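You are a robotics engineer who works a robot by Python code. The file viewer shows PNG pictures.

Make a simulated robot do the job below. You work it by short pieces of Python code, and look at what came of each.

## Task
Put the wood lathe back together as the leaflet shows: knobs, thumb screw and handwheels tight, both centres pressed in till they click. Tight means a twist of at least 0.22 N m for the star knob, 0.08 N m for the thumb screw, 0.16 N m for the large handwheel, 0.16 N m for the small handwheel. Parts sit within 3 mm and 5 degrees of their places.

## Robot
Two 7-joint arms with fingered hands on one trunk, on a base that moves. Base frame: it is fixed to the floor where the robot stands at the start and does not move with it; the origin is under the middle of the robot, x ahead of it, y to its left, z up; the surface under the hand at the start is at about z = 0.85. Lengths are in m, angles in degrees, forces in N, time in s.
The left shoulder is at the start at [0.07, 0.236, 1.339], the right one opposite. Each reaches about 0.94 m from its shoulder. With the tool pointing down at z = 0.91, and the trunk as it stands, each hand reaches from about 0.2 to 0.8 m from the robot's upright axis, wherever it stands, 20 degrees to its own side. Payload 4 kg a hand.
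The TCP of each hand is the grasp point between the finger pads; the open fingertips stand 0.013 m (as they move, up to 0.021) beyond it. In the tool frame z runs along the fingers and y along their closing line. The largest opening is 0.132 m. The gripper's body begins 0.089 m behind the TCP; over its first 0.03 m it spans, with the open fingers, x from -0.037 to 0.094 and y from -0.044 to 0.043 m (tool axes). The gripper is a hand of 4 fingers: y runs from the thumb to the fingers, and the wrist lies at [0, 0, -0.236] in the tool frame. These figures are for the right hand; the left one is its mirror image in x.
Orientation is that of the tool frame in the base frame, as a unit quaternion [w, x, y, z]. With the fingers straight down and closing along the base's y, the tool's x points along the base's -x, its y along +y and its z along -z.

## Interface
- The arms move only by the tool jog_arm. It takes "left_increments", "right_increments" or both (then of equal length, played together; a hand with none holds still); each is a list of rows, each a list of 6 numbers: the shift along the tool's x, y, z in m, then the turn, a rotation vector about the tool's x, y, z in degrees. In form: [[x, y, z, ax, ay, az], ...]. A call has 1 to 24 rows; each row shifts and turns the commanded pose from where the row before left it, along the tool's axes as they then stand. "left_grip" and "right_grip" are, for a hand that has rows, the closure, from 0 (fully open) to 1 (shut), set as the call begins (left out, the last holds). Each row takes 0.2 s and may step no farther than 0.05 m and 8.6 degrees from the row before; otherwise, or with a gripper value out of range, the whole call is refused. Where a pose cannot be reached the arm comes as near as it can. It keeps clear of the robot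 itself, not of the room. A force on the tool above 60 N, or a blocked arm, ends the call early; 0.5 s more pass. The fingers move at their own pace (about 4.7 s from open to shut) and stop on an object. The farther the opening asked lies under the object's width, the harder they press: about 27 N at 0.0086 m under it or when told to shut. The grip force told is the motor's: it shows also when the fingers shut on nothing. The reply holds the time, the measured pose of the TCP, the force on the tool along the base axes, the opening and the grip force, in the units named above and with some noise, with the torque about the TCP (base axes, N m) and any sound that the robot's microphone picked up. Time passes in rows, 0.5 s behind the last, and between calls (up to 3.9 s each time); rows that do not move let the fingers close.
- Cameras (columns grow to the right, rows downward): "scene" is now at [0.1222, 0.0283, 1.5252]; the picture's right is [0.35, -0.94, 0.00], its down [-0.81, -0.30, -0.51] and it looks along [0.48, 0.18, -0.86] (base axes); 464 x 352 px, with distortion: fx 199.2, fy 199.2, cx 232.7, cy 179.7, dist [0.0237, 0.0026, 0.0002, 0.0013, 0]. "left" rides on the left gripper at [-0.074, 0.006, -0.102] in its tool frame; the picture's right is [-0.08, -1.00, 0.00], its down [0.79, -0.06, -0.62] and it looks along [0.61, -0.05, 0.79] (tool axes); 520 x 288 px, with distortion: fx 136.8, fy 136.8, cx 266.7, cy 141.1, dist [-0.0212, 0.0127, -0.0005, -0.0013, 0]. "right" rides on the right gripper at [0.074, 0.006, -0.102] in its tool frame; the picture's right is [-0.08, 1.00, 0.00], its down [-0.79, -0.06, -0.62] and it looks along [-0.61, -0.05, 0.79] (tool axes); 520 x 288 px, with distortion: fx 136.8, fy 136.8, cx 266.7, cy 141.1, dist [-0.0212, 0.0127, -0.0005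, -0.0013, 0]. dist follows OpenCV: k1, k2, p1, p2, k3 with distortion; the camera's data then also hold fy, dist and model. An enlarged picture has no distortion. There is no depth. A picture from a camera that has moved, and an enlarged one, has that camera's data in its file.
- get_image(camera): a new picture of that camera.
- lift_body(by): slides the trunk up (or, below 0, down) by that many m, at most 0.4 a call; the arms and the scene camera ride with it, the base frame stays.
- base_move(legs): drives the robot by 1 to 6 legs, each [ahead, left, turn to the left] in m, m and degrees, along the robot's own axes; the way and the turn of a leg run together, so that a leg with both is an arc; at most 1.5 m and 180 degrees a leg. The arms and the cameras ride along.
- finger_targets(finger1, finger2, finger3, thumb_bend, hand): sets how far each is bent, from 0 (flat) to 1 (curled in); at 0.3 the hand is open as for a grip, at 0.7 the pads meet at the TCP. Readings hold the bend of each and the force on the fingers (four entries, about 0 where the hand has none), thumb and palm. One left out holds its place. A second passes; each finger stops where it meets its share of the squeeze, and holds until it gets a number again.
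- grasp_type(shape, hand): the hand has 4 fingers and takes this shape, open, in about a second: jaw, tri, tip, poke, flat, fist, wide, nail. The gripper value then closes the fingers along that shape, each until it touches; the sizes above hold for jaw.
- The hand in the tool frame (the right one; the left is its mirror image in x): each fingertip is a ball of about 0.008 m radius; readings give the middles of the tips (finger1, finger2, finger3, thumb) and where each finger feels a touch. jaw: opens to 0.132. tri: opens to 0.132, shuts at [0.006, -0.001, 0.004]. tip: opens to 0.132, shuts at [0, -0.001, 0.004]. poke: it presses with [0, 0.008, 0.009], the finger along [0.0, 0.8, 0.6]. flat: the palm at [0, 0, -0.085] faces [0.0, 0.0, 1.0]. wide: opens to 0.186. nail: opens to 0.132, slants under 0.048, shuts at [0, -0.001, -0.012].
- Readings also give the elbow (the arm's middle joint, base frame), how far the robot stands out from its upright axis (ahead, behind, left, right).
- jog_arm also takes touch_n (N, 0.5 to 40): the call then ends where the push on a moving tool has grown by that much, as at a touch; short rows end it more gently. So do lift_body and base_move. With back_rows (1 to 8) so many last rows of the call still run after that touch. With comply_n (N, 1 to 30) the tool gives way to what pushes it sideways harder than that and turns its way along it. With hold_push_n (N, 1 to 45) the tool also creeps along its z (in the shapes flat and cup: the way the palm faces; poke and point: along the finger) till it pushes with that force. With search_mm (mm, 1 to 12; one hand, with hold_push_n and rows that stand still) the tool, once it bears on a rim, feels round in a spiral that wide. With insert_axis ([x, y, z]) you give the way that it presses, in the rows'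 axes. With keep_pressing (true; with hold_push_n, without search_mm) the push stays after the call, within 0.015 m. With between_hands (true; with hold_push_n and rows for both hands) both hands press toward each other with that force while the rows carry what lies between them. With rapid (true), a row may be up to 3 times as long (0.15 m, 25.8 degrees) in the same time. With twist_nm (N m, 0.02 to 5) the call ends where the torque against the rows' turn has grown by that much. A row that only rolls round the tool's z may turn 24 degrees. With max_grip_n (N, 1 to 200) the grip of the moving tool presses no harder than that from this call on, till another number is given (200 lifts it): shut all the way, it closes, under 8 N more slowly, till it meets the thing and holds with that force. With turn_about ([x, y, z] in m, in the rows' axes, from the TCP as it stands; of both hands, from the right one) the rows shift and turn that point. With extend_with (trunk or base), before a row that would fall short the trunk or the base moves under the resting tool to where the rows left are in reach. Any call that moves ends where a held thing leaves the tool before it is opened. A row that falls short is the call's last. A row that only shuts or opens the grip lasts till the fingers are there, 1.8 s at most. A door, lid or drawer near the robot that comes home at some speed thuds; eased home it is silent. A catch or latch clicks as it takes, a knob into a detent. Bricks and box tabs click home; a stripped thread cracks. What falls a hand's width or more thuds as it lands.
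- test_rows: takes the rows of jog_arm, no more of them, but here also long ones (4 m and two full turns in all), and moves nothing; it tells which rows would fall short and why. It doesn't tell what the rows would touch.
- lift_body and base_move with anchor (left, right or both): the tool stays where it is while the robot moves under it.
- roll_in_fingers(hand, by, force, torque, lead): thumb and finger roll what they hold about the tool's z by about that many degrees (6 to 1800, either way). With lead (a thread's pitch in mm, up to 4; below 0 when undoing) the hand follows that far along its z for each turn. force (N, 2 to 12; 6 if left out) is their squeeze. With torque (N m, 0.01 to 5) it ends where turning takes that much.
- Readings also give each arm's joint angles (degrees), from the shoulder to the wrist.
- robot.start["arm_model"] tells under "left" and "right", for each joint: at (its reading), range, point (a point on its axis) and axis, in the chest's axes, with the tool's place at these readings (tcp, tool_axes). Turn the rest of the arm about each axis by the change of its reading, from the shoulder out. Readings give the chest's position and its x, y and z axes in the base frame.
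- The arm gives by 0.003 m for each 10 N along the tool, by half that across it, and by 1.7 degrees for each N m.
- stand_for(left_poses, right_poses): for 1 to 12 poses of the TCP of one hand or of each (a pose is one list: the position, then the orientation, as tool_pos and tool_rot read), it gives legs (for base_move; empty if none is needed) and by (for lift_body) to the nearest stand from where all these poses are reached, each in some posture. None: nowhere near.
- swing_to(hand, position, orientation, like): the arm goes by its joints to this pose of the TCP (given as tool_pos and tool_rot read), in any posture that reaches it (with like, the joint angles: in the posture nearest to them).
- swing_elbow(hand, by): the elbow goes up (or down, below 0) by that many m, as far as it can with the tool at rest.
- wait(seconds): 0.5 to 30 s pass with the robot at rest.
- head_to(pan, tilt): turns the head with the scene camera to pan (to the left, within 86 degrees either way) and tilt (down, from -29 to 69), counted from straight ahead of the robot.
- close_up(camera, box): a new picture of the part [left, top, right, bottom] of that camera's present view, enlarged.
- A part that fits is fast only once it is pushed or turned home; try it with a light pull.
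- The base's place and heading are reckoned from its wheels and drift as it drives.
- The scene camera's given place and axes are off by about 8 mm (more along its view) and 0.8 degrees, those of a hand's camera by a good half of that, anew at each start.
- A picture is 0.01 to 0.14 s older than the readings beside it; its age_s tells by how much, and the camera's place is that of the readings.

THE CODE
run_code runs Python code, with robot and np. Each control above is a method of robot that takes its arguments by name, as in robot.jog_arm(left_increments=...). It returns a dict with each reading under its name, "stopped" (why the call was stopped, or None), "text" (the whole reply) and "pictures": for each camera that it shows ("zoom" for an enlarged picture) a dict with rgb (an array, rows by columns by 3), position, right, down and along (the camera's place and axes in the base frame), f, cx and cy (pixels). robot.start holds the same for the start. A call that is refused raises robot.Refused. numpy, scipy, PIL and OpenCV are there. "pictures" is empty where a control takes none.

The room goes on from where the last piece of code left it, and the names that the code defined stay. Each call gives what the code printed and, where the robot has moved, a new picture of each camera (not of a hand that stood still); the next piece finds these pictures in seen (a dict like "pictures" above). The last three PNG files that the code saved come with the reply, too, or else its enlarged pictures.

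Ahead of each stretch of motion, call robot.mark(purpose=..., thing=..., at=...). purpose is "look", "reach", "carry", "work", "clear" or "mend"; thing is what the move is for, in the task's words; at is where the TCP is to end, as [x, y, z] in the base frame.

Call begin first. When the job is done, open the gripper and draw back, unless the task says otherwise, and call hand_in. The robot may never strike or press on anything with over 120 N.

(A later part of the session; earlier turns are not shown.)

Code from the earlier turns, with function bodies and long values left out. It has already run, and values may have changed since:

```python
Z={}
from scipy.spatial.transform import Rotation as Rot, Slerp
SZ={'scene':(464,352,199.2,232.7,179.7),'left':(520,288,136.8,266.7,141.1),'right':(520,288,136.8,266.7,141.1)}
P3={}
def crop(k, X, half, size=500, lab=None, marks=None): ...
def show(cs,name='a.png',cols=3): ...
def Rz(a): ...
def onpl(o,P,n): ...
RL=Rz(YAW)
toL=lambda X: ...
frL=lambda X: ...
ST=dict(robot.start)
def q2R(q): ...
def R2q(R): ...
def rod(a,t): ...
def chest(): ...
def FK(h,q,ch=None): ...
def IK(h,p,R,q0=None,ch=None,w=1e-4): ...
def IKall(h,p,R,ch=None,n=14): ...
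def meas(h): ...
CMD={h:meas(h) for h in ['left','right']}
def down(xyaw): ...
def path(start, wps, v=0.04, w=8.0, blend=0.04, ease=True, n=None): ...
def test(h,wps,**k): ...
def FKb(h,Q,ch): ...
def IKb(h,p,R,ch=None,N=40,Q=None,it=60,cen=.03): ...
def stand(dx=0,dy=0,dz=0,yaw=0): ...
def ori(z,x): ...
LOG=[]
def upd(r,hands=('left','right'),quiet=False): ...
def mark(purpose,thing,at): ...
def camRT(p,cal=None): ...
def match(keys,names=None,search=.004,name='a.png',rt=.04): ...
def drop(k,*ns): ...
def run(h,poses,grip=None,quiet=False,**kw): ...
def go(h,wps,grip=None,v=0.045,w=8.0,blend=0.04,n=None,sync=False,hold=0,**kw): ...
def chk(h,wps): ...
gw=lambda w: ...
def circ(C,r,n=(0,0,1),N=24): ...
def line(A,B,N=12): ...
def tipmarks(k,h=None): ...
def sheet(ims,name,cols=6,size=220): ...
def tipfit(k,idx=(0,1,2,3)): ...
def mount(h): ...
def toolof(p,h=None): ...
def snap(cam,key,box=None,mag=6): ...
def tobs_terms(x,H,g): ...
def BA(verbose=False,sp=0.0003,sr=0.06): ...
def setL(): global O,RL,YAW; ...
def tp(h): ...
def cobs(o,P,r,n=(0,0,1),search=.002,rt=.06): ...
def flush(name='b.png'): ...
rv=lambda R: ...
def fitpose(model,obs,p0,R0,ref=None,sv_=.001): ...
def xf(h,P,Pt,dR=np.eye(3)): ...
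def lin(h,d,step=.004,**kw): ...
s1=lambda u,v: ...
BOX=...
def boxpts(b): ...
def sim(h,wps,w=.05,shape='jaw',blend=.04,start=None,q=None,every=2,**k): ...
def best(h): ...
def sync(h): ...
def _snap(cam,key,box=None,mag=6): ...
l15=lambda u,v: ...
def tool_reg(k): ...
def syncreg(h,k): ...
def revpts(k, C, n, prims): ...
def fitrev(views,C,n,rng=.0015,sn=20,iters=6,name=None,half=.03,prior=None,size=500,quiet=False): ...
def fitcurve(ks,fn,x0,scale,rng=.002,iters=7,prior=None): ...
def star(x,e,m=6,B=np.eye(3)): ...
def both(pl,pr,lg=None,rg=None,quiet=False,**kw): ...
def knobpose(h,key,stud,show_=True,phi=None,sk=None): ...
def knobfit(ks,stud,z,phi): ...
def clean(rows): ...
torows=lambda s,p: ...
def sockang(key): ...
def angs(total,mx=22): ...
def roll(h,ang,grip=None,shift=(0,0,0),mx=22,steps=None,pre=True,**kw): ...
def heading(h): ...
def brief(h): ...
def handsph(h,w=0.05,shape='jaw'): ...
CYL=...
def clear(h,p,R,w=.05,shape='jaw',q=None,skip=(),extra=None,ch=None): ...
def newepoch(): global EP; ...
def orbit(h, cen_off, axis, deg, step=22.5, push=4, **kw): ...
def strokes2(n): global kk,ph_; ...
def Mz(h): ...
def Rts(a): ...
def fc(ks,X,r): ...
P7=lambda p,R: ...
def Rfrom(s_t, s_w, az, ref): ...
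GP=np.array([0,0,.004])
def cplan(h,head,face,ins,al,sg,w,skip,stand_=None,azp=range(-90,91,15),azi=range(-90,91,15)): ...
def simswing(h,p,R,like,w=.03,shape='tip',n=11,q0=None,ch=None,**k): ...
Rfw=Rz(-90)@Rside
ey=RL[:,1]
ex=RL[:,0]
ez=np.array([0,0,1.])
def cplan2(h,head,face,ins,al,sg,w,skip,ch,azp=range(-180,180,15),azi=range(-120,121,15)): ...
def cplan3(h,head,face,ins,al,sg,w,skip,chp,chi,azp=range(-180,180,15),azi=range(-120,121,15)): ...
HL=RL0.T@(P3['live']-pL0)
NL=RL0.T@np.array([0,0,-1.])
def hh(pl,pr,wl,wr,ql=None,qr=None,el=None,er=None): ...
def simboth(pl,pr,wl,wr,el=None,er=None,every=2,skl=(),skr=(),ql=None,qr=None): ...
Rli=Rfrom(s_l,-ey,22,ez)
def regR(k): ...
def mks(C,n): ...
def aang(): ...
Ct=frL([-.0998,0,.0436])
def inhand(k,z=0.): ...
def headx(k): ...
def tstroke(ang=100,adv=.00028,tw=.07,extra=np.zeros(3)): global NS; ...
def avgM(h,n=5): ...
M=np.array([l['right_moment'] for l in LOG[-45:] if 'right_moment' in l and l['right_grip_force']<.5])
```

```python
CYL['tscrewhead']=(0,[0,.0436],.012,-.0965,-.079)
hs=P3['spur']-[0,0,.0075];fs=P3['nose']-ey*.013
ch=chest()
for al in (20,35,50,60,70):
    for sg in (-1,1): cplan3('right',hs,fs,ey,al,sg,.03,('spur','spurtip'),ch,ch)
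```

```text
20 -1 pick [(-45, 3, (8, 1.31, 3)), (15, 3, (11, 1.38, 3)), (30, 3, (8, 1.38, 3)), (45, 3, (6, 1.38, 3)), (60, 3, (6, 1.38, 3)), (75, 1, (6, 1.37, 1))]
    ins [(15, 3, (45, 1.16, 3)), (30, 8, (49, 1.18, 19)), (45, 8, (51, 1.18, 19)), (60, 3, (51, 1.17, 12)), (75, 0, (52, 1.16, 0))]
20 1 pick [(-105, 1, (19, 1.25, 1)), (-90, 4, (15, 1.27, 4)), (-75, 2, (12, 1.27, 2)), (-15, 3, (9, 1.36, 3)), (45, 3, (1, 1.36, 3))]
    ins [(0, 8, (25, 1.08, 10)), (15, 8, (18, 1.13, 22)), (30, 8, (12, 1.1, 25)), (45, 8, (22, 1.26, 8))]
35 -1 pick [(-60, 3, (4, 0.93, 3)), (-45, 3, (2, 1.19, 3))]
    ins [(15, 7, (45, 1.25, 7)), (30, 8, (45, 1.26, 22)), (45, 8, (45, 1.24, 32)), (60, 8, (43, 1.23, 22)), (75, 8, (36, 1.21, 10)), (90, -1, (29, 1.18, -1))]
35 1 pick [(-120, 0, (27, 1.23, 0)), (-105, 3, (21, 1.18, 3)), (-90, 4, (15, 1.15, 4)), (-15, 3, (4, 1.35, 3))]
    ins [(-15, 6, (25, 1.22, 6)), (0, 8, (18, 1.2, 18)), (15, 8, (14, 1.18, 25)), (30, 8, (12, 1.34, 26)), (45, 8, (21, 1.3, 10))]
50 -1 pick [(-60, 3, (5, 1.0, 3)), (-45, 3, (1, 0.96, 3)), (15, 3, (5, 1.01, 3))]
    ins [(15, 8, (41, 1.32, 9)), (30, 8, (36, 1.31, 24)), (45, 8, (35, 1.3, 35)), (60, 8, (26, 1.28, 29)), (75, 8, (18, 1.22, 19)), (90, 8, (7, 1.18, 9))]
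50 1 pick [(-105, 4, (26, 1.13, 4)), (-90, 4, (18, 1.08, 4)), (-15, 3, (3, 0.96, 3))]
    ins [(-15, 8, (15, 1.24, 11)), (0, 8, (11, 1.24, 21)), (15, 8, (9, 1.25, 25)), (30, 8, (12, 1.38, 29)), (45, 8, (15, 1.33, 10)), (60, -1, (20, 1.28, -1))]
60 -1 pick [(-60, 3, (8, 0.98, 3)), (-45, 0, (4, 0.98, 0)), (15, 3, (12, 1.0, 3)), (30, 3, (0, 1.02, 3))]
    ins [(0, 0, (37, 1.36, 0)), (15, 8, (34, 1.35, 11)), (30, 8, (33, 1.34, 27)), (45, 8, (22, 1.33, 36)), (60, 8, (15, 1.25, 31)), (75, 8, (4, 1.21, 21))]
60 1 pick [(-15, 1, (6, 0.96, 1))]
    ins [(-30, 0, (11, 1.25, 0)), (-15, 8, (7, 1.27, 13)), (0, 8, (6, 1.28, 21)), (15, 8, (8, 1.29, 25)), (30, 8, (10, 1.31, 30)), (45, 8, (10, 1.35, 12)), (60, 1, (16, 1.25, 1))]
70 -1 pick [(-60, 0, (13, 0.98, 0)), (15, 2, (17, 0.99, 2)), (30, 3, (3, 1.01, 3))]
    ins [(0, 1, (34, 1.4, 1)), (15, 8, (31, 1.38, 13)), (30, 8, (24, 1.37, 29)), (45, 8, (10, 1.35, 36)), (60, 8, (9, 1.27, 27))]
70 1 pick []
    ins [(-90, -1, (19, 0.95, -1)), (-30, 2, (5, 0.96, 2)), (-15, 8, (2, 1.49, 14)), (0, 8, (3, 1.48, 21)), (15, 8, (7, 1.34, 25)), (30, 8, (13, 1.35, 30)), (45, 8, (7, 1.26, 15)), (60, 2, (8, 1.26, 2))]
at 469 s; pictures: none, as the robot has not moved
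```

```python
for al in (55,60,65):
    s_s=[-np.sin(np.radians(al)),0,np.cos(np.radians(al))]
    for az in (5,10,15,20,25):
        R=Rfrom(s_s,[0,0,-1],az,-ex);p=hs-R@GP;Q,mg,_=IKb('right',p,R,Q=[ST['right_joint angles']])
        S=handsph('right',.03,'tip');C=toL(p+S[:,:3]@R.T)
        sp=[i for i in range(14,64) if not 34<=i<44]
        lo,hi=map(np.array,BOX['rack']);d=np.linalg.norm(np.maximum(0,np.maximum(lo-C,C-hi)),axis=1)-S[:,3]
        print(al,az,Q[0].round(),mg.round(),clear('right',p,R,.03,'tip',Q[0],skip=('spur','spurtip','rack')),'spare-rack',(d[sp].min()*1000).round(),'thumb',(d[65:].min()*1000).round())
```

```text
55 5 [-37.  -6. -60. 131.  65. -18.  47.] [13.] [('table', (20, 54)), ('crack', (32, 68)), ('bj', (66, 64))] spare-rack -6.0 thumb 6.0
55 10 [-38. -10. -61. 128.  67. -13.  48.] [13.] [('table', (20, 54)), ('crack', (34, 68)), ('bj', (64, 64))] spare-rack 0.0 thumb 6.0
55 15 [-38. -14. -61. 125.  69.  -9.  49.] [9.] [('table', (20, 54)), ('crack', (38, 68)), ('bj', (62, 64))] spare-rack 7.0 thumb 6.0
55 20 [-38. -17. -61. 122.  71.  -5.  51.] [6.] [('table', (20, 54)), ('crack', (36, 62)), ('bj', (60, 64))] spare-rack 13.0 thumb 6.0
55 25 [-38. -21. -61. 119.  74.  -1.  54.] [2.] [('table', (20, 54)), ('crack', (32, 61)), ('bj', (58, 64))] spare-rack 19.0 thumb 6.0
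60 5 [-37.  -2. -61. 129.  62. -13.  53.] [15.] [('table', (18, 54)), ('crack', (28, 69)), ('bj', (66, 64))] spare-rack -8.0 thumb 6.0
60 10 [-38.  -6. -61. 126.  64.  -8.  54.] [17.] [('table', (18, 54)), ('crack', (30, 0)), ('bj', (64, 64))] spare-rack -1.0 thumb 6.0
60 15 [-38. -10. -61. 123.  66.  -4.  55.] [13.] [('table', (18, 54)), ('crack', (30, 0)), ('bj', (62, 64))] spare-rack 5.0 thumb 6.0
60 20 [-38. -14. -61. 120.  69.  -0.  56.] [9.] [('table', (18, 54)), ('crack', (29, 62)), ('bj', (60, 64))] spare-rack 12.0 thumb 6.0
60 25 [-38. -18. -61. 117.  71.   4.  58.] [5.] [('table', (18, 54)), ('crack', (26, 62)), ('bj', (58, 64))] spare-rack 18.0 thumb 6.0
65 5 [-36.   1. -61. 127.  60.  -7.  59.] [17.] [('table', (17, 54)), ('crack', (20, 0)), ('bj', (66, 64))] spare-rack -8.0 thumb 5.0
65 10 [-37.  -4. -61. 124.  62.  -3.  59.] [19.] [('table', (17, 54)), ('crack', (20, 0)), ('bj', (64, 64))] spare-rack -3.0 thumb 5.0
65 15 [-38.  -8. -61. 121.  64.   1.  60.] [15.] [('table', (17, 54)), ('crack', (20, 0)), ('bj', (62, 64))] spare-rack 4.0 thumb 5.0
65 20 [-38. -12. -61. 118.  67.   5.  61.] [11.] [('table', (17, 54)), ('crack', (20, 0)), ('bj', (60, 64))] spare-rack 10.0 thumb 5.0
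65 25 [-38. -16. -60. 114.  70.   8.  62.] [7.] [('table', (17, 54)), ('crack', (19, 62)), ('bj', (58, 64))] spare-rack 16.0 thumb 5.0
at 469 s; pictures: none, as the robot has not moved
```

```python
al=60;s_s=np.array([-np.sin(np.radians(al)),0,np.cos(np.radians(al))])
Rsp=Rfrom(s_s,[0,0,-1],17,-ex);psp=hs-Rsp@GP
p,R=meas('right')
Wa=[(p-ex*.025,R),(psp+[0,0,.05],Rsp),(psp,Rsp)]
chk('right',Wa);q=sim('right',Wa,.031,'tip',skip=('spur','spurtip'),every=1)
exs=np.array([[*(GP+s_s*s),r] for s,r in ((-.012,.006),(.003,.012),(.024,.006),(.036,.006))])
for az in (20,30):
    Rsi=Rfrom(s_s,ey,az,ez);psi=P3['nose']-ey*.048-Rsi@GP
    print((RL.T@Rsi).round(2))
    for nm,Wb in {'side':[(psp+[0,0,.06],Rsp),(frL([-.14,-.04,.085]),Rts(-90)),(frL([-.14,-.08,.085]),Rz(35)@Rfw),(frL([-.13,-.06,.12]),Rfrom(s_s,Rot.from_rotvec(ex*np.radians(-35)).apply(ey),0,Rot.from_rotvec(ex*np.radians(-35)).apply(ez))),(psi+[0,0,.04]-ey*.02,Rsi),(psi,Rsi)]}.items():
        print(nm);chk('right',Wa+Wb)
        if az==30: sim('right',Wb,.017,'tip',skip=('spur','spurtip'),start=(psp,Rsp),q=q,extra=exs,every=2)
```

```text
right hand would fall short: row 2, 3 (row 2: the arm would meet the robot's body; short by 0.026 m and 23.0 degrees; the last pose is in reach with the trunk moved by 0.15 m; with extend_with the robot looks for a place from which the rows are in reach)
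0 [-0.11   0.002  0.043] [-24  10 -65 122  55   8  67] 22 [('tscrewhead', (6, 34)), ('sock', (24, 34)), ('bj', (27, 64))]
1 [-0.12   0.001  0.042] [-28   6 -64 124  56   6  62] 19 [('tscrewhead', (13, 64)), ('sock', (32, 64)), ('bj', (33, 64))]
2 [-0.13  -0.002  0.037] [-32   1 -64 126  59   4  58] 18 [('tscrewhead', (21, 64)), ('bj', (39, 64)), ('sock', (40, 64))]
3 [-0.141 -0.005  0.03 ] [-36  -4 -65 127  61   2  54] 16 [('tscrewhead', (29, 64)), ('rack', (41, 54)), ('bj', (46, 64))]
4 [-0.149 -0.007  0.021] [-38  -9 -65 127  65   1  51] 14 [('rack', (31, 54)), ('tscrewhead', (37, 64)), ('bj', (51, 64))]
5 [-0.153 -0.009  0.008] [-40 -14 -64 127  69  -1  48] 8 [('rack', (23, 54)), ('tscrewhead', (44, 64)), ('table', (54, 54))]
6 [-0.154 -0.009 -0.015] [-39 -13 -62 124  68  -2  53] 10 [('rack', (9, 54)), ('table', (30, 54)), ('crack', (42, 0))]
7 [-0.154 -0.009 -0.027] [-38 -12 -61 122  67  -2  55] 10 [('rack', (3, 64)), ('table', (18, 54)), ('crack', (30, 0))]
[[-0.17 -0.94 -0.3 ]
 [-0.87 -0.    0.5 ]
 [-0.47  0.34 -0.81]]
side
right hand would fall short: row 2, 3, 4, 5, 7, 8, 9 (row 2: the arm would meet the robot's body; short by 0.026 m and 23.0 degrees; the last pose is in reach with the trunk moved by -0.05 m; with extend_with the robot looks for a place from which the rows are in reach)
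[[-0.25 -0.87 -0.43]
 [-0.87  0.    0.5 ]
 [-0.43  0.5  -0.75]]
side
right hand would fall short: row 2, 3, 4, 5, 7, 8, 9 (row 2: the arm would meet the robot's body; short by 0.026 m and 23.0 degrees; the last pose is in reach with the trunk moved by -0.05 m; with extend_with the robot looks for a place from which the rows are in reach)
0 [-0.154 -0.009 -0.005] [-39 -14 -63 125  68  -2  51] 9 [('rack', (-6, 77)), ('table', (27, 77)), ('crack', (51, 68))]
2 [-0.153 -0.01   0.018] [-40 -14 -65 126  68   2  41] 9 [('rack', (17, 77)), ('tscrewhead', (43, 64)), ('table', (51, 77))]
4 [-0.151 -0.014  0.035] [-39 -11 -66 126  66   7  28] 12 [('rack', (36, 77)), ('tscrewhead', (40, 64)), ('sock', (57, 64))]
6 [-0.149 -0.02   0.051] [-38  -7 -66 127  63  10  16] 16 [('tscrewhead', (37, 75)), ('sock', (56, 64)), ('rack', (57, 77))]
8 [-0.146 -0.027  0.063] [-37  -1 -65 129  60  11   4] 15 [('tscrewhead', (36, 64)), ('sock', (55, 64)), ('bj', (60, 64))]
10 [-0.144 -0.032  0.07 ] [-35   5 -65 130  57  11  -7] 13 [('tscrewhead', (37, 64)), ('sock', (56, 64)), ('rest', (59, 75))]
12 [-0.142 -0.038  0.076] [-33  12 -64 133  54  10 -18] 11 [('tscrewhead', (40, 64)), ('rest', (50, 77)), ('sock', (58, 64))]
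14 [-0.141 -0.044  0.08 ] [-31  19 -63 135  52   9 -28] 9 [('rest', (45, 77)), ('tscrewhead', (45, 64)), ('rack', (61, 70))]
16 [-0.14  -0.05   0.083] [-28  27 -63 135  49   9 -36] 8 [('rest', (44, 77)), ('tscrewhead', (52, 64)), ('rack', (63, 70))]
18 [-0.14  -0.056  0.085] [-25  35 -62 136  47   9 -44] 7 [('rest', (45, 77)), ('crack', (58, 11)), ('tscrewhead', (59, 75))]
20 [-0.14  -0.062  0.085] [-22  43 -61 138  44   8 -52] 6 [('rest', (47, 77)), ('crack', (56, 11)), ('tscrewhead', (63, 75))]
22 [-0.14  -0.067  0.086] [-19  50 -61 139  41   6 -61] 4 [('rest', (49, 77)), ('table', (65, 11)), ('tscrewhead', (66, 75))]
24 [-0.139 -0.071  0.087] [-15  58 -61 142  37   2 -69] 2 [('rest', (51, 77)), ('table', (64, 11)), ('rack', (64, 11))]
26 [-0.139 -0.073  0.09 ] [-10  66 -60 144  31  -8 -73] -29 [('rest', (50, 77)), ('rack', (69, 11)), ('tscrewhead', (69, 34))]
28 [-0.138 -0.073  0.093] [  1  76 -56 144  16 -24 -61] -110 [('rest', (47, 77)), ('post', (65, 77)), ('tscrewhead', (70, 75))]
30 [-0.136 -0.072  0.098] [ 22  76 -47 144 -26 -34 -26] -147 [('rest', (45, 77)), ('post', (59, 77)), ('tscrewhead', (65, 77))]
32 [-0.135 -0.07   0.103] [ 63  59 -60 144 -69 -25  12] -102 [('rest', (43, 64)), ('post', (55, 77)), ('tscrewhead', (59, 77))]
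34 [-0.13  -0.064  0.111] [103  45 -92 144 -67 -10  23] -34 [('rest', (38, 64)), ('post', (50, 77)), ('tscrewhead', (54, 77))]
36 [-0.123 -0.057  0.117] [ 121   30 -106  137  -61    7   22] 6 [('rest', (32, 64)), ('post', (45, 77)), ('tscrewhead', (48, 77))]
38 [-0.111 -0.048  0.122] [ 129   14 -113  125  -60   23   15] 19 [('rest', (25, 64)), ('post', (37, 77)), ('tscrewhead', (42, 77))]
40 [-0.097 -0.038  0.126] [ 127   16 -116  116  -56   32    7] 27 [('rest', (17, 64)), ('post', (27, 77)), ('tscrewhead', (45, 77))]
42 [-0.051 -0.008  0.134] [ 119   17 -116  100  -52   44    0] 30 [('rest', (20, 77)), ('post', (28, 75)), ('sock', (58, 64))]
44 [-0.004  0.026  0.135] [ 110   14 -116   82  -48   58   -5] 30 [('spindle', (31, 77)), ('rest', (49, 34)), ('head', (58, 77))]
46 [0.002 0.046 0.103] [ 105   11 -116   78  -47   57   -5] 31 [('spindle', (6, 77)), ('rest', (27, 24)), ('head', (38, 77))]
at 469 s; pictures: scene
```

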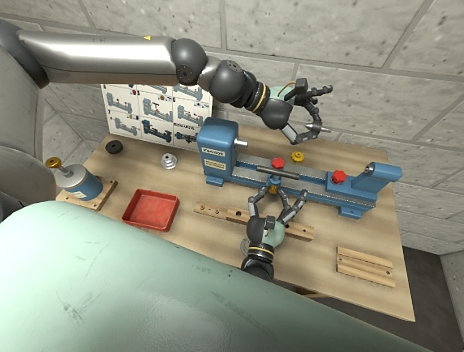

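```python
p,R=meas('right')
def Rya(yaw,a,pitch=0): return Rz(yaw)@Rot.from_rotvec(ey*np.radians(pitch)).as_matrix()@Rts(a)
for al,azp in ((22,20),(22,35)):
    s_s=np.array([-np.sin(np.radians(al)),0,np.cos(np.radians(al))])
    Rsp=Rfrom(s_s,[0,0,-1],azp,-ex);psp=hs-Rsp@GP
    Wa=[(p-ex*.025,R),(frL([-.13,-.04,.075]),Rya(20,-75)),(frL([-.14,-.08,.075]),Rya(50,-140)),(frL([-.15,-.09,.072]),Rya(85,-178,10)),(frL([-.15,-.06,.06]),Rya(90,-180,55)),(psp+[0,0,.05],Rsp),(psp,Rsp)]
    chk('right',Wa)
    exs=np.array([[*(GP+s_s*s),r] for s,r in ((-.012,.006),(.003,.012),(.024,.006),(.036,.006))])
    Rsi=Rfrom(s_s,ey,35,ez);psi=P3['nose']-ey*.048-Rsi@GP
    Wb=[(psp+[0,0,.06],Rsp),(frL([-.12,.01,.16]),Slerp([0,1],Rot.from_matrix([Rsp,Rsi]))(.4).as_matrix()),(psi+[0,0,.05]-ey*.01,Rsi),(psi,Rsi)]
    chk('right',Wa+Wb)
    if azp==20:
        q=sim('right',Wa,.031,'tip',every=2)
        sim('right',Wb,.017,'tip',skip=('spur','spurtip'),start=(psp,Rsp),q=q,extra=exs,every=1)
print('option R')
for al,azp in ((50,-58),(60,-58),(40,-58)):
    s2=np.array([-np.sin(np.radians(al)),0,np.cos(np.radians(al))]);R2=Rfrom(s2,[0,0,-1],azp,-ex);p2=hs-R2@GP
    chk('right',[(p-ex*.025,R),(p2+[0,0,.04]-ex*.02,R2),(p2,R2)])
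```

```text
every row is in reach
every row is in reach
0 [-0.109  0.002  0.043] [-24  10 -65 122  55   8  67] 22 [('tscrewhead', (5, 34)), ('sock', (23, 34)), ('bj', (27, 64))]
2 [-0.118 -0.003  0.047] [-25  15 -64 124  51   9  54] 20 [('tscrewhead', (12, 64)), ('sock', (31, 34)), ('bj', (32, 64))]
4 [-0.124 -0.013  0.055] [-24  21 -64 128  49   8  42] 16 [('tscrewhead', (16, 64)), ('spur', (34, 69)), ('sock', (35, 64))]
6 [-0.127 -0.025  0.063] [-23  28 -63 132  47   4  29] 11 [('tscrewhead', (20, 64)), ('spur', (27, 70)), ('spurtip', (28, 69))]
8 [-0.129 -0.034  0.068] [-21  34 -63 136  45   0  17] 7 [('tscrewhead', (23, 64)), ('spur', (28, 70)), ('spurtip', (30, 69))]
10 [-0.131 -0.043  0.072] [-19  41 -63 139  43  -2   8] 5 [('tscrewhead', (31, 64)), ('spur', (38, 70)), ('spurtip', (42, 69))]
12 [-0.133 -0.052  0.074] [-16  49 -63 138  39   2   3] 5 [('tscrewhead', (40, 64)), ('rack', (50, 70)), ('spur', (52, 69))]
14 [-0.135 -0.06   0.075] [-12  57 -62 138  35   6  -3] 6 [('tscrewhead', (50, 64)), ('rack', (52, 70)), ('rest', (57, 64))]
16 [-0.138 -0.069  0.075] [ -7  64 -62 137  30   8  -9] 6 [('rest', (57, 64)), ('rack', (58, 70)), ('tscrewhead', (61, 64))]
18 [-0.14  -0.077  0.075] [ -3  71 -62 137  24  10 -17] 6 [('rest', (58, 64)), ('rack', (68, 70)), ('tscrewhead', (70, 64))]
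20 [-0.143 -0.082  0.074] [  3  75 -60 134  15  18 -21] 9 [('rest', (58, 64)), ('table', (68, 11)), ('rack', (68, 11))]
22 [-0.145 -0.085  0.073] [ 11  76 -59 131   3  26 -28] 13 [('rest', (56, 64)), ('rack', (57, 11)), ('table', (64, 11))]
24 [-0.148 -0.086  0.072] [ 19  75 -57 128 -11  31 -37] 16 [('rest', (55, 64)), ('rack', (58, 11)), ('table', (65, 11))]
26 [-0.149 -0.083  0.07 ] [ 28  73 -56 128 -26  28 -43] 15 [('rest', (53, 64)), ('tscrewhead', (68, 64)), ('rack', (74, 11))]
28 [-0.15  -0.076  0.066] [ 40  70 -55 133 -44  15 -36] 10 [('rest', (50, 66)), ('tscrewhead', (61, 64)), ('sock', (71, 64))]
30 [-0.15  -0.068  0.063] [ 57  61 -63 136 -60   5 -24] 7 [('rest', (40, 69)), ('tscrewhead', (53, 64)), ('sock', (65, 64))]
32 [-0.15  -0.059  0.058] [ 81  51 -83 137 -64   2 -17] 7 [('rest', (25, 70)), ('tscrewhead', (43, 64)), ('sock', (57, 64))]
34 [-0.15  -0.049  0.052] [ 97  40 -99 136 -61   1 -19] 7 [('rest', (21, 70)), ('tscrewhead', (32, 64)), ('post', (45, 70))]
36 [-0.151 -0.038  0.045] [ 108   27 -109  135  -59   -1  -20] 8 [('tscrewhead', (23, 66)), ('rest', (27, 70)), ('post', (32, 70))]
38 [-0.151 -0.024  0.034] [ 115   13 -114  134  -58   -3  -22] 9 [('tscrewhead', (21, 68)), ('spurtip', (36, 64)), ('sock', (37, 69))]
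40 [-0.151 -0.014  0.02 ] [ 118   -1 -116  132  -61   -5  -23] 11 [('spur', (23, 34)), ('spurtip', (25, 64)), ('tscrewhead', (29, 68))]
42 [-0.152 -0.01   0.005] [ 118  -13 -117  131  -66   -9  -26] 10 [('spur', (11, 34)), ('spurtip', (16, 34)), ('rack', (34, 34))]
44 [-0.152 -0.009 -0.025] [ 112  -15 -120  128  -69  -14  -26] 8 [('rack', (3, 64)), ('spur', (6, 34)), ('spurtip', (14, 34))]
0 [-0.152 -0.009 -0.003] [ 116  -14 -118  130  -68  -10  -26] 8 [('rack', (-6, 77)), ('table', (27, 77)), ('rest', (43, 11))]
1 [-0.151 -0.009  0.024] [ 121  -12 -115  132  -66   -6  -26] 11 [('rack', (20, 77)), ('tscrewhead', (38, 65)), ('table', (54, 77))]
2 [-0.147 -0.007  0.05 ] [ 124   -5 -113  131  -62    2  -28] 12 [('tscrewhead', (32, 64)), ('rack', (45, 77)), ('sock', (51, 64))]
3 [-0.141 -0.003  0.076] [ 126    2 -112  129  -58    9  -30] 14 [('tscrewhead', (31, 64)), ('sock', (46, 64)), ('rest', (47, 68))]
4 [-0.136  0.     0.095] [ 127    7 -111  127  -56   16  -31] 17 [('tscrewhead', (39, 64)), ('rest', (44, 66)), ('post', (46, 65))]
5 [-0.132  0.003  0.114] [ 126   12 -111  124  -55   22  -30] 19 [('rest', (43, 64)), ('post', (46, 64)), ('tscrewhead', (46, 77))]
6 [-0.127  0.006  0.13 ] [ 125   16 -110  122  -53   27  -29] 22 [('rest', (46, 64)), ('post', (51, 64)), ('tscrewhead', (55, 77))]
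7 [-0.121  0.008  0.142] [ 124   19 -110  119  -52   31  -28] 24 [('rest', (49, 64)), ('post', (54, 64)), ('tscrewhead', (64, 77))]
8 [-0.112  0.011  0.15 ] [ 121   22 -109  116  -50   35  -26] 27 [('rest', (49, 64)), ('post', (57, 64)), ('tscrewhead', (71, 77))]
9 [-0.102  0.013  0.155] [ 118   25 -109  113  -49   38  -24] 30 [('rest', (49, 64)), ('post', (57, 64)), ('tscrewhead', (77, 77))]
10 [-0.089  0.016  0.157] [ 115   27 -108  110  -47   40  -22] 34 [('rest', (46, 77)), ('post', (57, 75)), ('sock', (81, 77))]
11 [-0.075  0.019  0.157] [ 111   29 -107  107  -45   42  -19] 37 [('rest', (40, 77)), ('post', (54, 75)), ('sock', (82, 77))]
12 [-0.063  0.022  0.156] [ 107   31 -106  104  -43   44  -16] 39 [('rest', (37, 77)), ('post', (53, 75)), ('head', (73, 77))]
13 [-0.05   0.024  0.155] [ 102   33 -104  102  -41   45  -12] 42 [('rest', (38, 77)), ('post', (55, 75)), ('head', (64, 77))]
14 [-0.038  0.027  0.154] [  98   35 -101  100  -38   46   -8] 44 [('rest', (43, 77)), ('spindle', (55, 77)), ('head', (58, 77))]
15 [-0.02   0.031  0.151] [ 93  36 -99  97 -35  47  -4] 47 [('spindle', (41, 77)), ('rest', (52, 75)), ('head', (53, 77))]
16 [-0.008  0.034  0.144] [ 87  37 -96  95 -32  46   0] 48 [('spindle', (31, 77)), ('head', (48, 77)), ('rest', (49, 11))]
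17 [-0.001  0.038  0.135] [ 81  38 -93  95 -28  45   4] 48 [('spindle', (22, 77)), ('rest', (34, 11)), ('head', (45, 77))]
18 [0.001 0.042 0.114] [ 79  37 -94  94 -27  44   3] 50 [('spindle', (9, 77)), ('rest', (26, 11)), ('head', (40, 77))]
19 [0.001 0.045 0.101] [ 78  37 -94  93 -27  44   2] 51 [('spindle', (6, 77)), ('rest', (25, 11)), ('knobA', (32, 68))]
every row is in reach
every row is in reach
option R
right hand would fall short: row 2, 3 (row 2: joint 4 at its end (1 is at the shoulder); short by 0.03 m and 34.0 degrees; another posture of the arm reaches the last pose; with extend_with the robot looks for a place from which the rows are in reach)
right hand would fall short: row 2 (row 2: joint 4 at its end (1 is at the shoulder); short by 0.022 m and 24.0 degrees; another posture of the arm reaches the last pose; with extend_with the robot looks for a place from which the rows are in reach)
right hand would fall short: row 2, 3 (row 2: the arm would meet the robot's body; short by 0.039 m and 47.0 degrees; another posture of the arm reaches the last pose; with extend_with the robot looks for a place from which the rows are in reach)
at 469 s; pictures: scene
```

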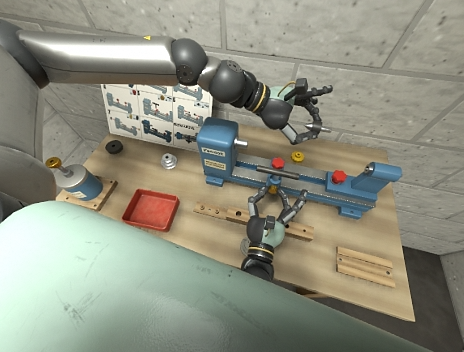

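```python
snap('left','L71');snap('scene','S71',[150,60,420,290])
match(['L71'],['quill2','yhub'],name='b.png');match(['S71'],['scrA','scrB','scrC','pulley','quill2','yhub'],name='b.png');BA()
pl_,Rl_=tool_reg('L71')
VL=[('c',0,.015),('c',.02,.015,1),('l',.031,.043,.0056)];VS=[('c',0,.015,1),('c',.02,.015,1),('l',.023,.043,.0057)]
C,n=fitrev({'L71':VL,'S71':VS},pl_+Rl_@HL,Rl_@NL,rng=.001,sn=4,name='b.png',half=.05)
HL=Rl_.T@(C-pl_);NL=Rl_.T@n;print(HL,NL)
def align(R,n_t,target):
    a=R@n_t;v=np.cross(a,target);return Rot.from_rotvec(v/np.linalg.norm(v)*np.arcsin(np.linalg.norm(v))).as_matrix()@R
syncreg('left','L71');Rli=align(Rli,NL,-ey);Q_=P3['quill2']
pli=Q_+ey*(.0455+.005)-Rli@HL
pl=path(CMD['left'],[(pli+ey*.02,Rli),(pli,Rli)],.03,8,.02)
sync('right');p,R=CMD['right']
mark('clear','thumb screw',p-ex*.025)
run('right',[(p,R),(p-ex*.006,R),(p-ex*.018,R),(p-ex*.025,R)],grip=gw(.031),max_grip_n=26)
mark('carry','live centre',pli-ey*.03)
run('left',pl)
def look3(i,hands=('left','right')):
    ks=[]
    for c in ('scene',)+tuple(hands):
        k=c[0].upper()+str(i);snap(c,k,[150,60,420,290] if c=='scene' else None);ks.append(k)
        if c!='scene': Z[k]['sp']=.0006;Z[k]['sr']=.12
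    return ks
ks=look3(72);match(ks,['scrA','scrB','scrC','scrD','crack','pulley','nose','quill2','spur','yhub'],name='a.png')
```

```text
scene [5.3 2.2 2.4] [ 0.32 -0.37  0.09] +- [0.4 0.4 0.3] [0.04 0.03 0.03]
left [ 2.9 -0.9  0.6] [-0.17 -0.26  0.33] +- [0.2 0.2 0.2] [0.03 0.03 0.03]
right [2.  0.9 1.6] [ 0.16  0.05 -0.13] +- [0.2 0.2 0.2] [0.04 0.03 0.04]
ET {0: array([ 0.89,  1.97, -0.07]), 1: array([ 0.08, -0.38, -0.03])}
cost 290 798 {'L63': (0.21, 0.046), 'S63': (0.07, 0.01), 'R70': (1.59, 0.092), 'L71': (0.21, 0.044), 'S71': (0.08, 0.011)}
fitrev L [ 0.0317 -0.0529  0.1745] nL [ 0.005 -1.    -0.001] rms 0.38 [39, 63]
[ 0.0056  0.0005 -0.0037] [-0.4935  0.0094  0.8697]
t 471.6 stopped: None {'left_touch': [None, [0.0008, 0.0152, 0.0046], None, [0.0007, -0.0155, 0.0031]], "right joints allow a turn about the tool's z of": [110.0, -240.0]}
  right pos [0.4044 0.2111 0.9699] L [-0.12    0.0009  0.044 ] err mm [1.7 0.  0.7] deg [0.2 0.  0.1] F [-0.2, -0.5, 0.1] M [0.0, -0.02, 0.01] w 0.0318 g 0.0 [0.1, 0.0, 0.0, 0.1, 0.1, 0.0] q [-23  12 -68 123  59   9  67]
t 473.3 stopped: None {'left_touch': [None, [0.0005, 0.0152, 0.0051], None, [0.0015, -0.0146, 0.0031]], "left joints allow a turn about the tool's z of": [340.0, -30.0]}
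  left pos [0.5386 0.0495 1.0285] L [-0.0013 -0.1724  0.1026] err mm [ 0.6 -0.4  0.5] deg [ 0.2 -0.1  0.2] F [0.5, -0.4, -0.8] M [0.05, -0.03, 0.01] w 0.0247 g 26.4 [0.0, 24.1, 0.1, 0.1, 24.7, 0.0] q [ 81  32 -98 114 -18 -13 148]
at 473 s; pictures: scene, right, left, b.png, a.png
```

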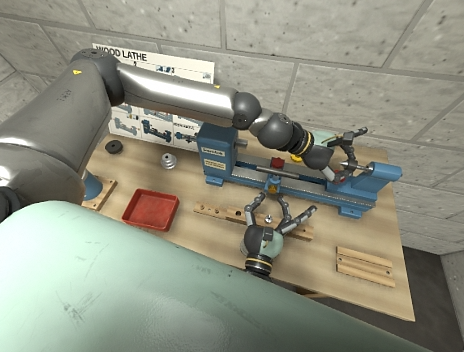

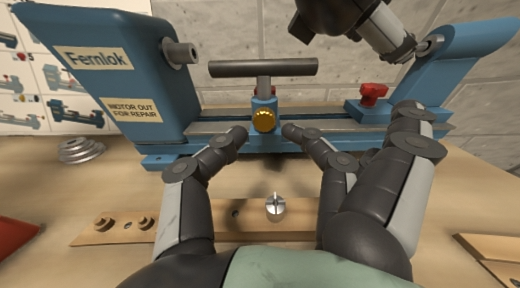

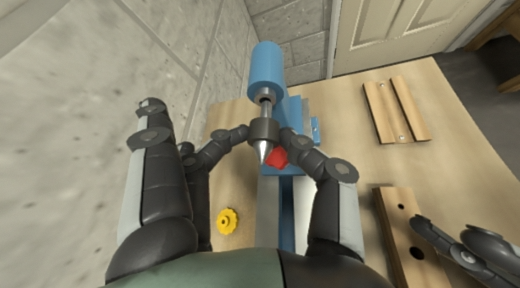

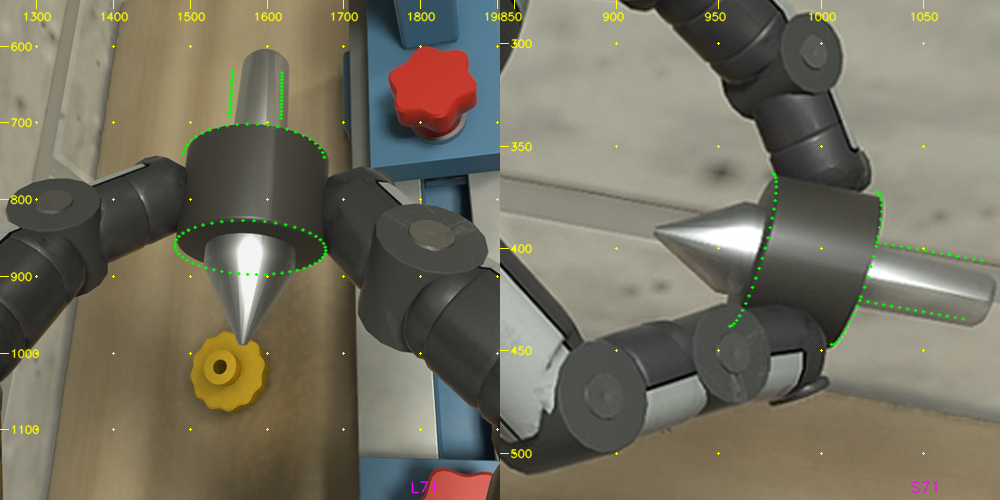

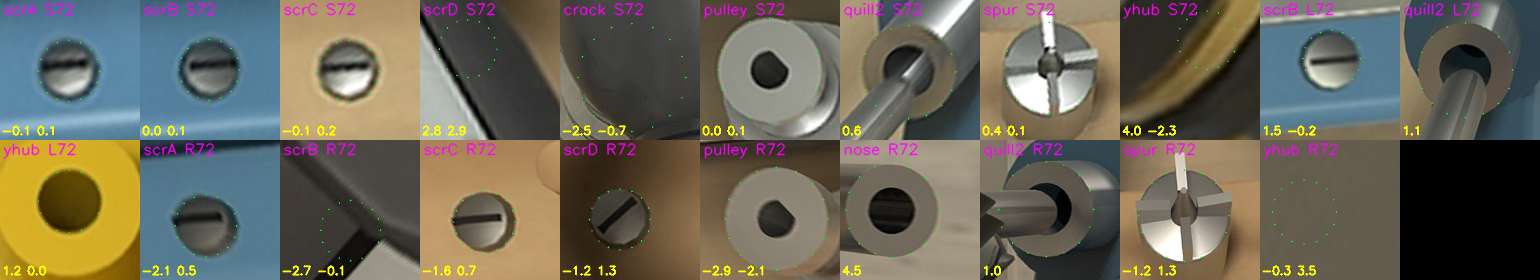

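```python
drop('S72','scrD','crack','yhub');drop('R72','scrB','yhub');BA(['quill2'])
pl_,Rl_=tool_reg('L72');Q_=P3['quill2']
VL=[('c',0,.015),('c',.02,.015,1),('l',.031,.043,.0054)];VS=[('c',.02,.015,1),('l',.023,.045,.0055)];VR=[('l',.03,.045,.0054)]
C,n=fitrev({'L72':VL,'S72':VS,'R72':VR},pl_+Rl_@HL,Rl_@(NL-[0,.02,0]),rng=.0012,sn=4)
ml=[circ(C,.015,n),circ(C+n*.02,.015,n),circ(C+n*.047,.005,n),C-n*.019,circ(Q_,.0062,ey)]
show([crop(k,C+n*.028,.036,500,marks=ml) for k in ks],'a.png');print(toL(C+n*.047),toL(Q_))
```

```text
scene [5.2 2.2 2.4] [ 0.31 -0.35  0.1 ] +- [0.3 0.4 0.3] [0.04 0.03 0.03]
left [ 2.9 -0.9  0.6] [-0.17 -0.26  0.34] +- [0.2 0.2 0.2] [0.03 0.03 0.03]
right [2.1 0.9 1.7] [ 0.17  0.03 -0.12] +- [0.1 0.2 0.2] [0.04 0.03 0.03]
ET {0: array([ 0.86,  2.03, -0.07]), 1: array([ 0.06, -0.34, -0.03])}
quill2 [0.5437 0.0059 1.0254] L [-0.0002 -0.2163  0.0995] [0.1 0.2 0.2] {'L71': 0.1, 'S71': 0.2, 'S72': 0.3, 'L72': 0.2, 'R72': 0.1}
cost 309 830 {'L71': (0.22, 0.046), 'S71': (0.07, 0.01), 'S72': (0.12, 0.011), 'L72': (0.86, 0.109), 'R72': (1.71, 0.151)}
fitrev L [ 0.0001 -0.1678  0.0989] nL [-0.048 -0.999  0.006] rms 0.37 [63, 47, 19]
[-0.0021 -0.2147  0.0992] [-0.0002 -0.2163  0.0995]
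at 473 s; pictures: a.png
```

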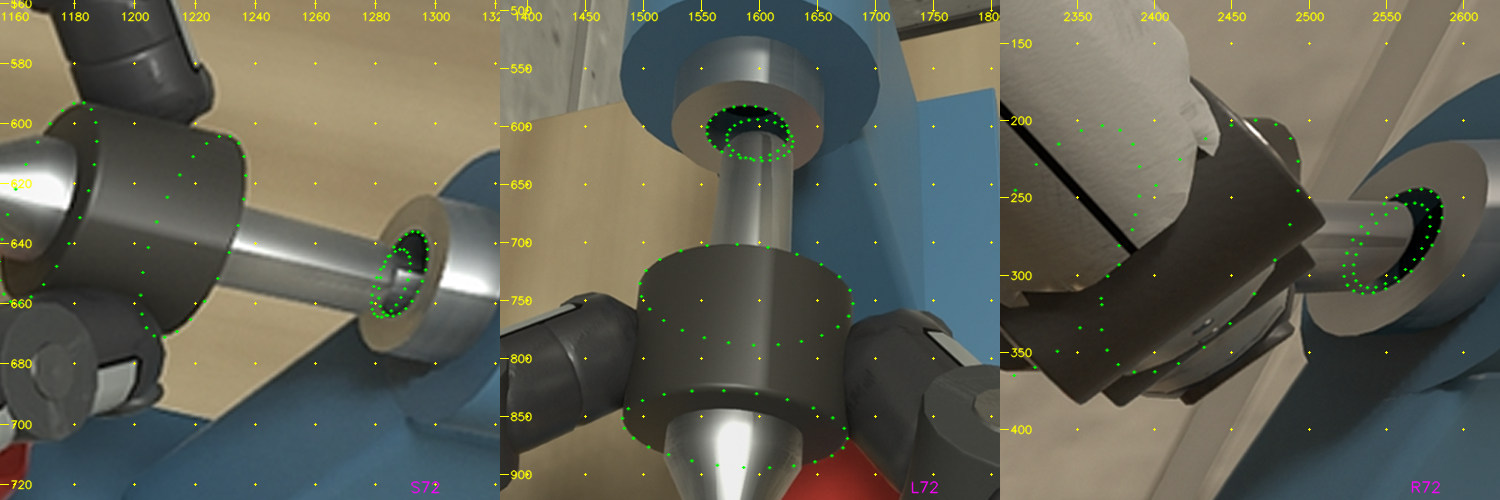

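```python
HL=Rl_.T@(C-pl_);NL=Rl_.T@n;print(HL,NL)
Rn=align(Rl_,NL,-ey);pn=Q_+ey*(.045+.002)-Rn@HL
CMD['left']=(pl_,Rl_)
mark('work','live centre',pn-ey*.027)
ps=[((pl_+pn)/2,Slerp([0,1],Rot.from_matrix([Rl_,Rn]))(.6).as_matrix()),(pn,Rn)]+[(pn-ey*d,Rn) for d in (.001,.003,.005,.008,.011,.014,.017,.019,.021,.023,.025,.027)]
run('left',ps,touch_n=5)
def qlook(i,X,hands=('left','right'),half=.05):
    ks=[]
    for c in ('scene',)+tuple(hands):
        k=c[0].upper()+str(i);p=robot.get_image(camera=c)['pictures'][c];v=np.array([p['right'],p['down'],p['along']])@(X-np.array(p['position']))
        if v[2]<.02: continue
        u=p['f']*v[:2]/v[2]+[p['cx'],p['cy']];hw=half*p['f']/v[2];W_,H_=SZ[c][:2]
        if not(0<u[0]<W_ and 0<u[1]<H_): continue
        snap(c,k,[u[0]-hw,u[1]-hw,u[0]+hw,u[1]+hw]);ks.append(k)
    return ks
ks=qlook(73,Q_+ey*.015);show([crop(k,Q_+ey*.015,.036,500) for k in ks],'a.png')
```

```text
[ 0.0061  0.0005 -0.0028] [-0.5165 -0.0349  0.8556]
t 476.4 stopped: None {'left_touch': [None, [0.0015, 0.0155, 0.0045], None, [0.0014, -0.0152, 0.0027]], "left joints allow a turn about the tool's z of": [350.0, -60.0]}
  left pos [0.54   0.0223 1.0269] L [-0.0024 -0.1996  0.101 ] err mm [-0.7  2.2 -1.9] deg [-0.3  0.1 -0.4] F [0.3, 0.5, -1.6] M [-0.01, -0.03, -0.01] w 0.0247 g 25.9 [0.0, 24.3, 0.0, 0.0, 24.6, 0.0] q [ 81  27 -98 112 -18 -18 151]
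at 476 s; pictures: scene, left, a.png
```

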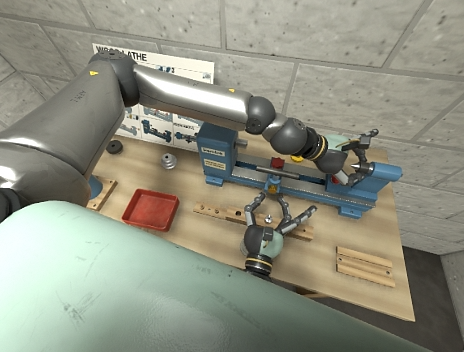

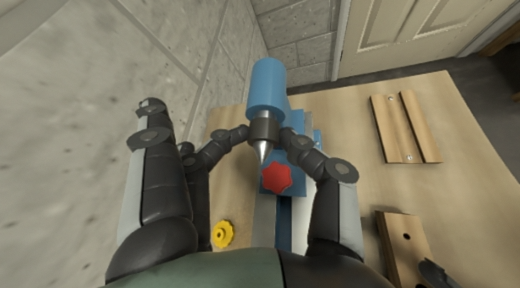

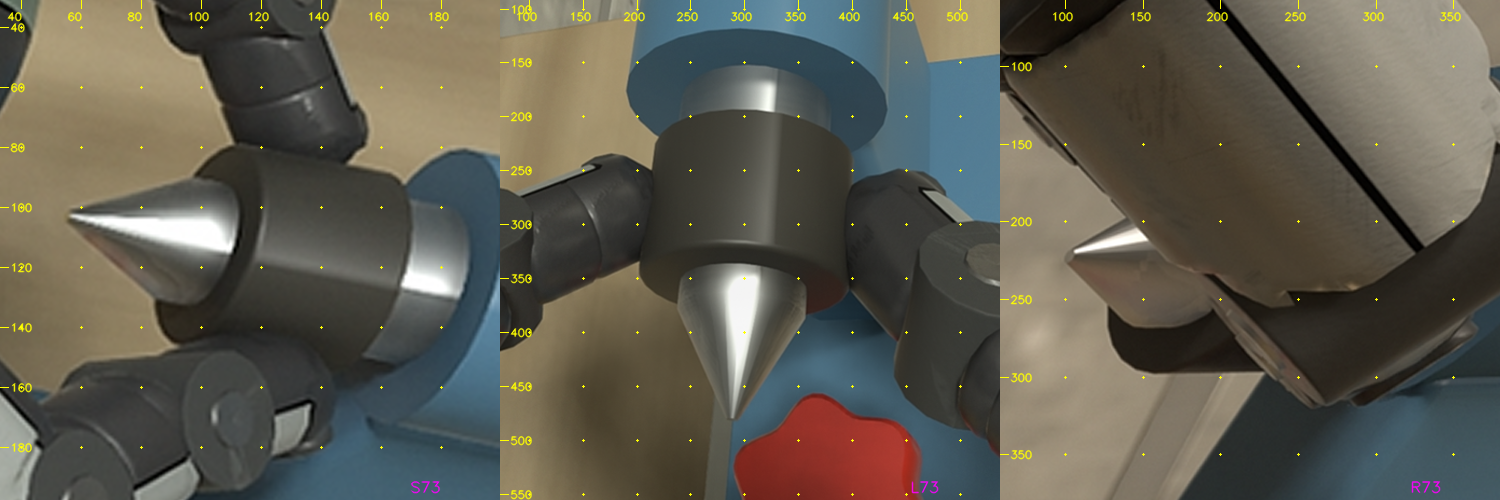

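```python
Z['S73']['d']=Z['S72']['d'].copy()
C1,n1=fitrev({'S73':[('c',0,.015,1),('c',.02,.015,1)]},Q_+ey*.0215,-ey,sn=.3,prior=lambda C,n:[(C-Q_)@ex/1e-4,(C-Q_)@ez/1e-4])
r=lin('left',-ey*.010,step=.001,touch_n=18);print(r['text'][:400])
ks=qlook(74,Q_+ey*.015);show([crop(k,Q_+ey*.015,.036,500) for k in ks],'a.png')
```

```text
fitrev L [-0.0003 -0.1954  0.0995] nL [ 0. -1. -0.] rms 0.39 [41]
t 478.6 stopped: None {'left_touch': [None, [0.0013, 0.0147, 0.0046], None, [0.001, -0.0144, 0.003]], "left joints allow a turn about the tool's z of": [350.0, -60.0], 'heard': 'snap'}
  left pos [0.5414 0.0193 1.0276] L [-0.0013 -0.2027  0.1017] err mm [-0.2  9.1 -1.2] deg [ 0.   0.2 -0.3] F [-3.3, 14.9, -0.4] M [0.06, -0.05, -0.01] w 0.0255 g 25.8 [0.0, 26.4, 0.0, 0.0, 27.6, 0.1] q [ 81  26 -97 111 -18 -18 151]
time_s: 478.6
left_tool_pos: [0.5414, 0.0193, 1.0276]
left_tool_rot: [0.475, 0.634, 0.576, -0.199]
left_wrist_force: [-3.3, 14.9, -0.4]
left_moment: [0.06, -0.05, -0.01]
left_width: 0.0255
left_grip_force: 25.8
left_shape: tip
left_bend: [0.16, 0.63, 0.26, 0.62]
left_finger forces: [0.0, 26.4, 0.0, 0.0, 27.6, 0.1]
left_fingertips: [[-0.0224, 0.0874, -0.0003], [0.0003, 0.0199, 0.0046], [0.0226, 0.0
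at 479 s; pictures: scene, a.png
```

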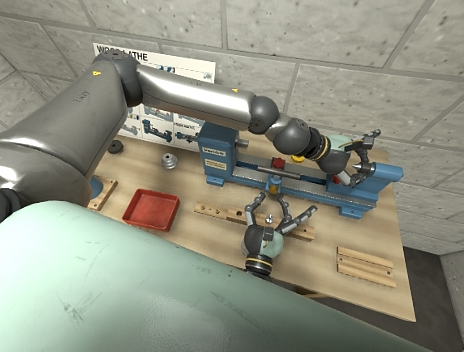

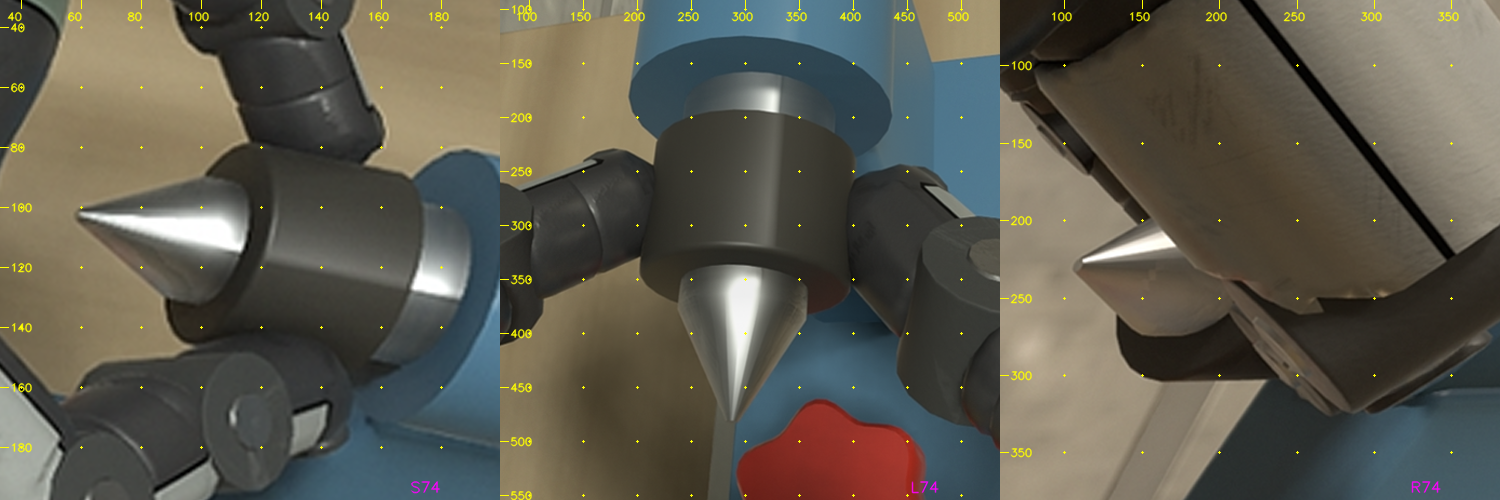

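```python
p,R=CMD['left']
r=run('left',[(p+ey*d,R) for d in (.002,.0045,.0065,.008,.009,.009,.009,.009)]);print(np.array(ST['left_mean force'])@RL)
ks=qlook(75,Q_+ey*.015);show([crop(k,Q_+ey*.015,.036,500) for k in ks],'a.png')
```

```text
t 480.3 stopped: None {'left_mean force': [0.18, 0.81, -1.33], 'left_touch': [None, [0.0005, 0.0158, 0.005], None, [0.0008, -0.015, 0.0029]], 'right_mean force': [-0.08, -0.03, 0.05], "left joints allow a turn about the tool's z of": [350.0, -60.0]}
  left pos [0.5407 0.0206 1.0284] L [-0.0019 -0.2014  0.1025] err mm [-0.1  1.5 -0.4] deg [-0.3  0.1 -0.3] F [-0.1, -0.4, -1.2] M [-0.03, -0.03, -0.02] w 0.0256 g 25.6 [0.0, 25.0, 0.0, 0.0, 25.4, 0.0] q [ 81  26 -97 112 -18 -18 151]
[ 0.254   0.7899 -1.33  ]
at 480 s; pictures: scene, a.png
```

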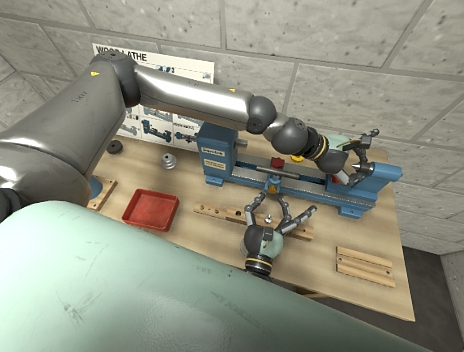

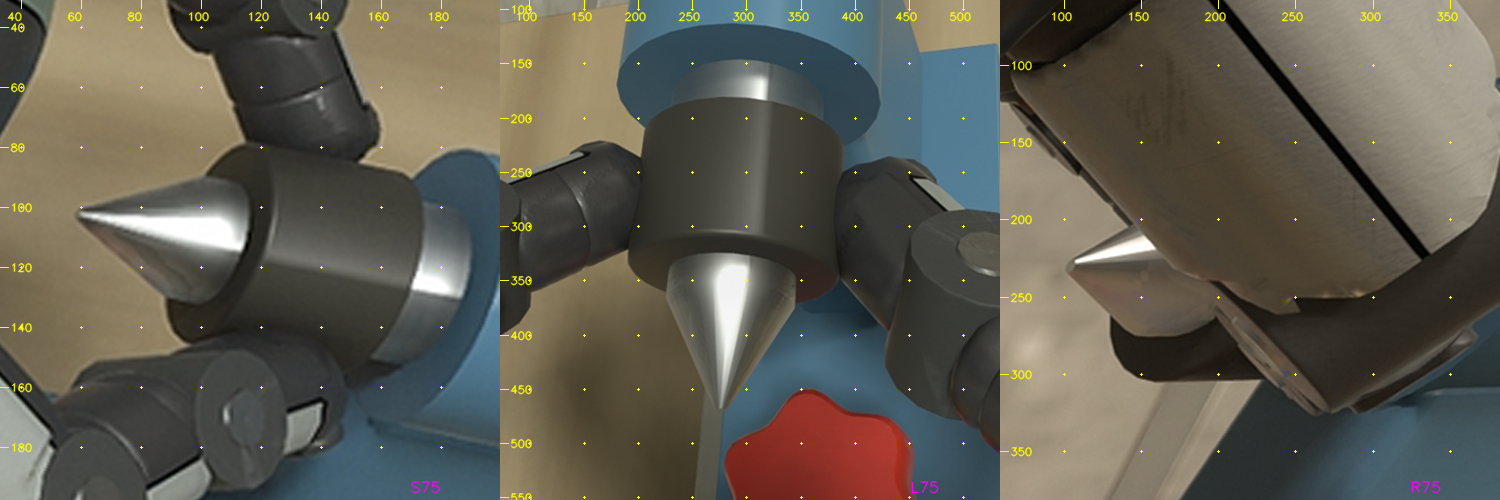

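```python
p,R=CMD['left']
r=run('left',[(p+ey*d,R) for d in (.001,.002,.0026,.0026,.0026,.0026)]);print(np.array(ST['left_mean force'])@RL)
ks=qlook(76,Q_+ey*.015);show([crop(k,Q_+ey*.015,.036,500) for k in ks],'a.png')
Z['S76']['d']=Z['S72']['d'].copy()
C1,n1=fitrev({'S76':[('c',0,.015,1),('c',.02,.015,1)]},Q_+ey*.0205,-ey,sn=.3,prior=lambda C,n:[(C-Q_)@ex/1e-4,(C-Q_)@ez/1e-4])
Y=P3['yhub'];my=[circ(Y,.0095),circ(Y-[0,0,.0105],.023),circ(Y-[0,0,.0225],.023)]
show([crop(k,Y-[0,0,.01],.035,500,marks=my) for k in ('S71','L71','L72')],'b.png')
```

```text
t 481.6 stopped: None {'left_mean force': [2.0, -4.76, -1.22], 'left_touch': [None, [0.0012, 0.0146, 0.0052], None, [0.0012, -0.0148, 0.0028]], 'right_mean force': [-0.11, 0.06, 0.24], "left joints allow a turn about the tool's z of": [350.0, -60.0]}
  left pos [0.5407 0.021  1.0285] L [-0.0019 -0.201   0.1026] err mm [ 0.1 -0.7 -0.3] deg [-0.3  0.1 -0.5] F [1.5, -4.5, -0.9] M [0.01, -0.06, 0.0] w 0.0256 g 26.2 [0.1, 24.5, 0.0, 0.0, 23.6, 0.0] q [ 81  27 -97 112 -18 -18 151]
[ 1.5522 -4.9243 -1.22  ]
fitrev L [-0.0002 -0.1968  0.0995] nL [-0. -1. -0.] rms 0.31 [42]
at 482 s; pictures: scene, a.png, b.png
```

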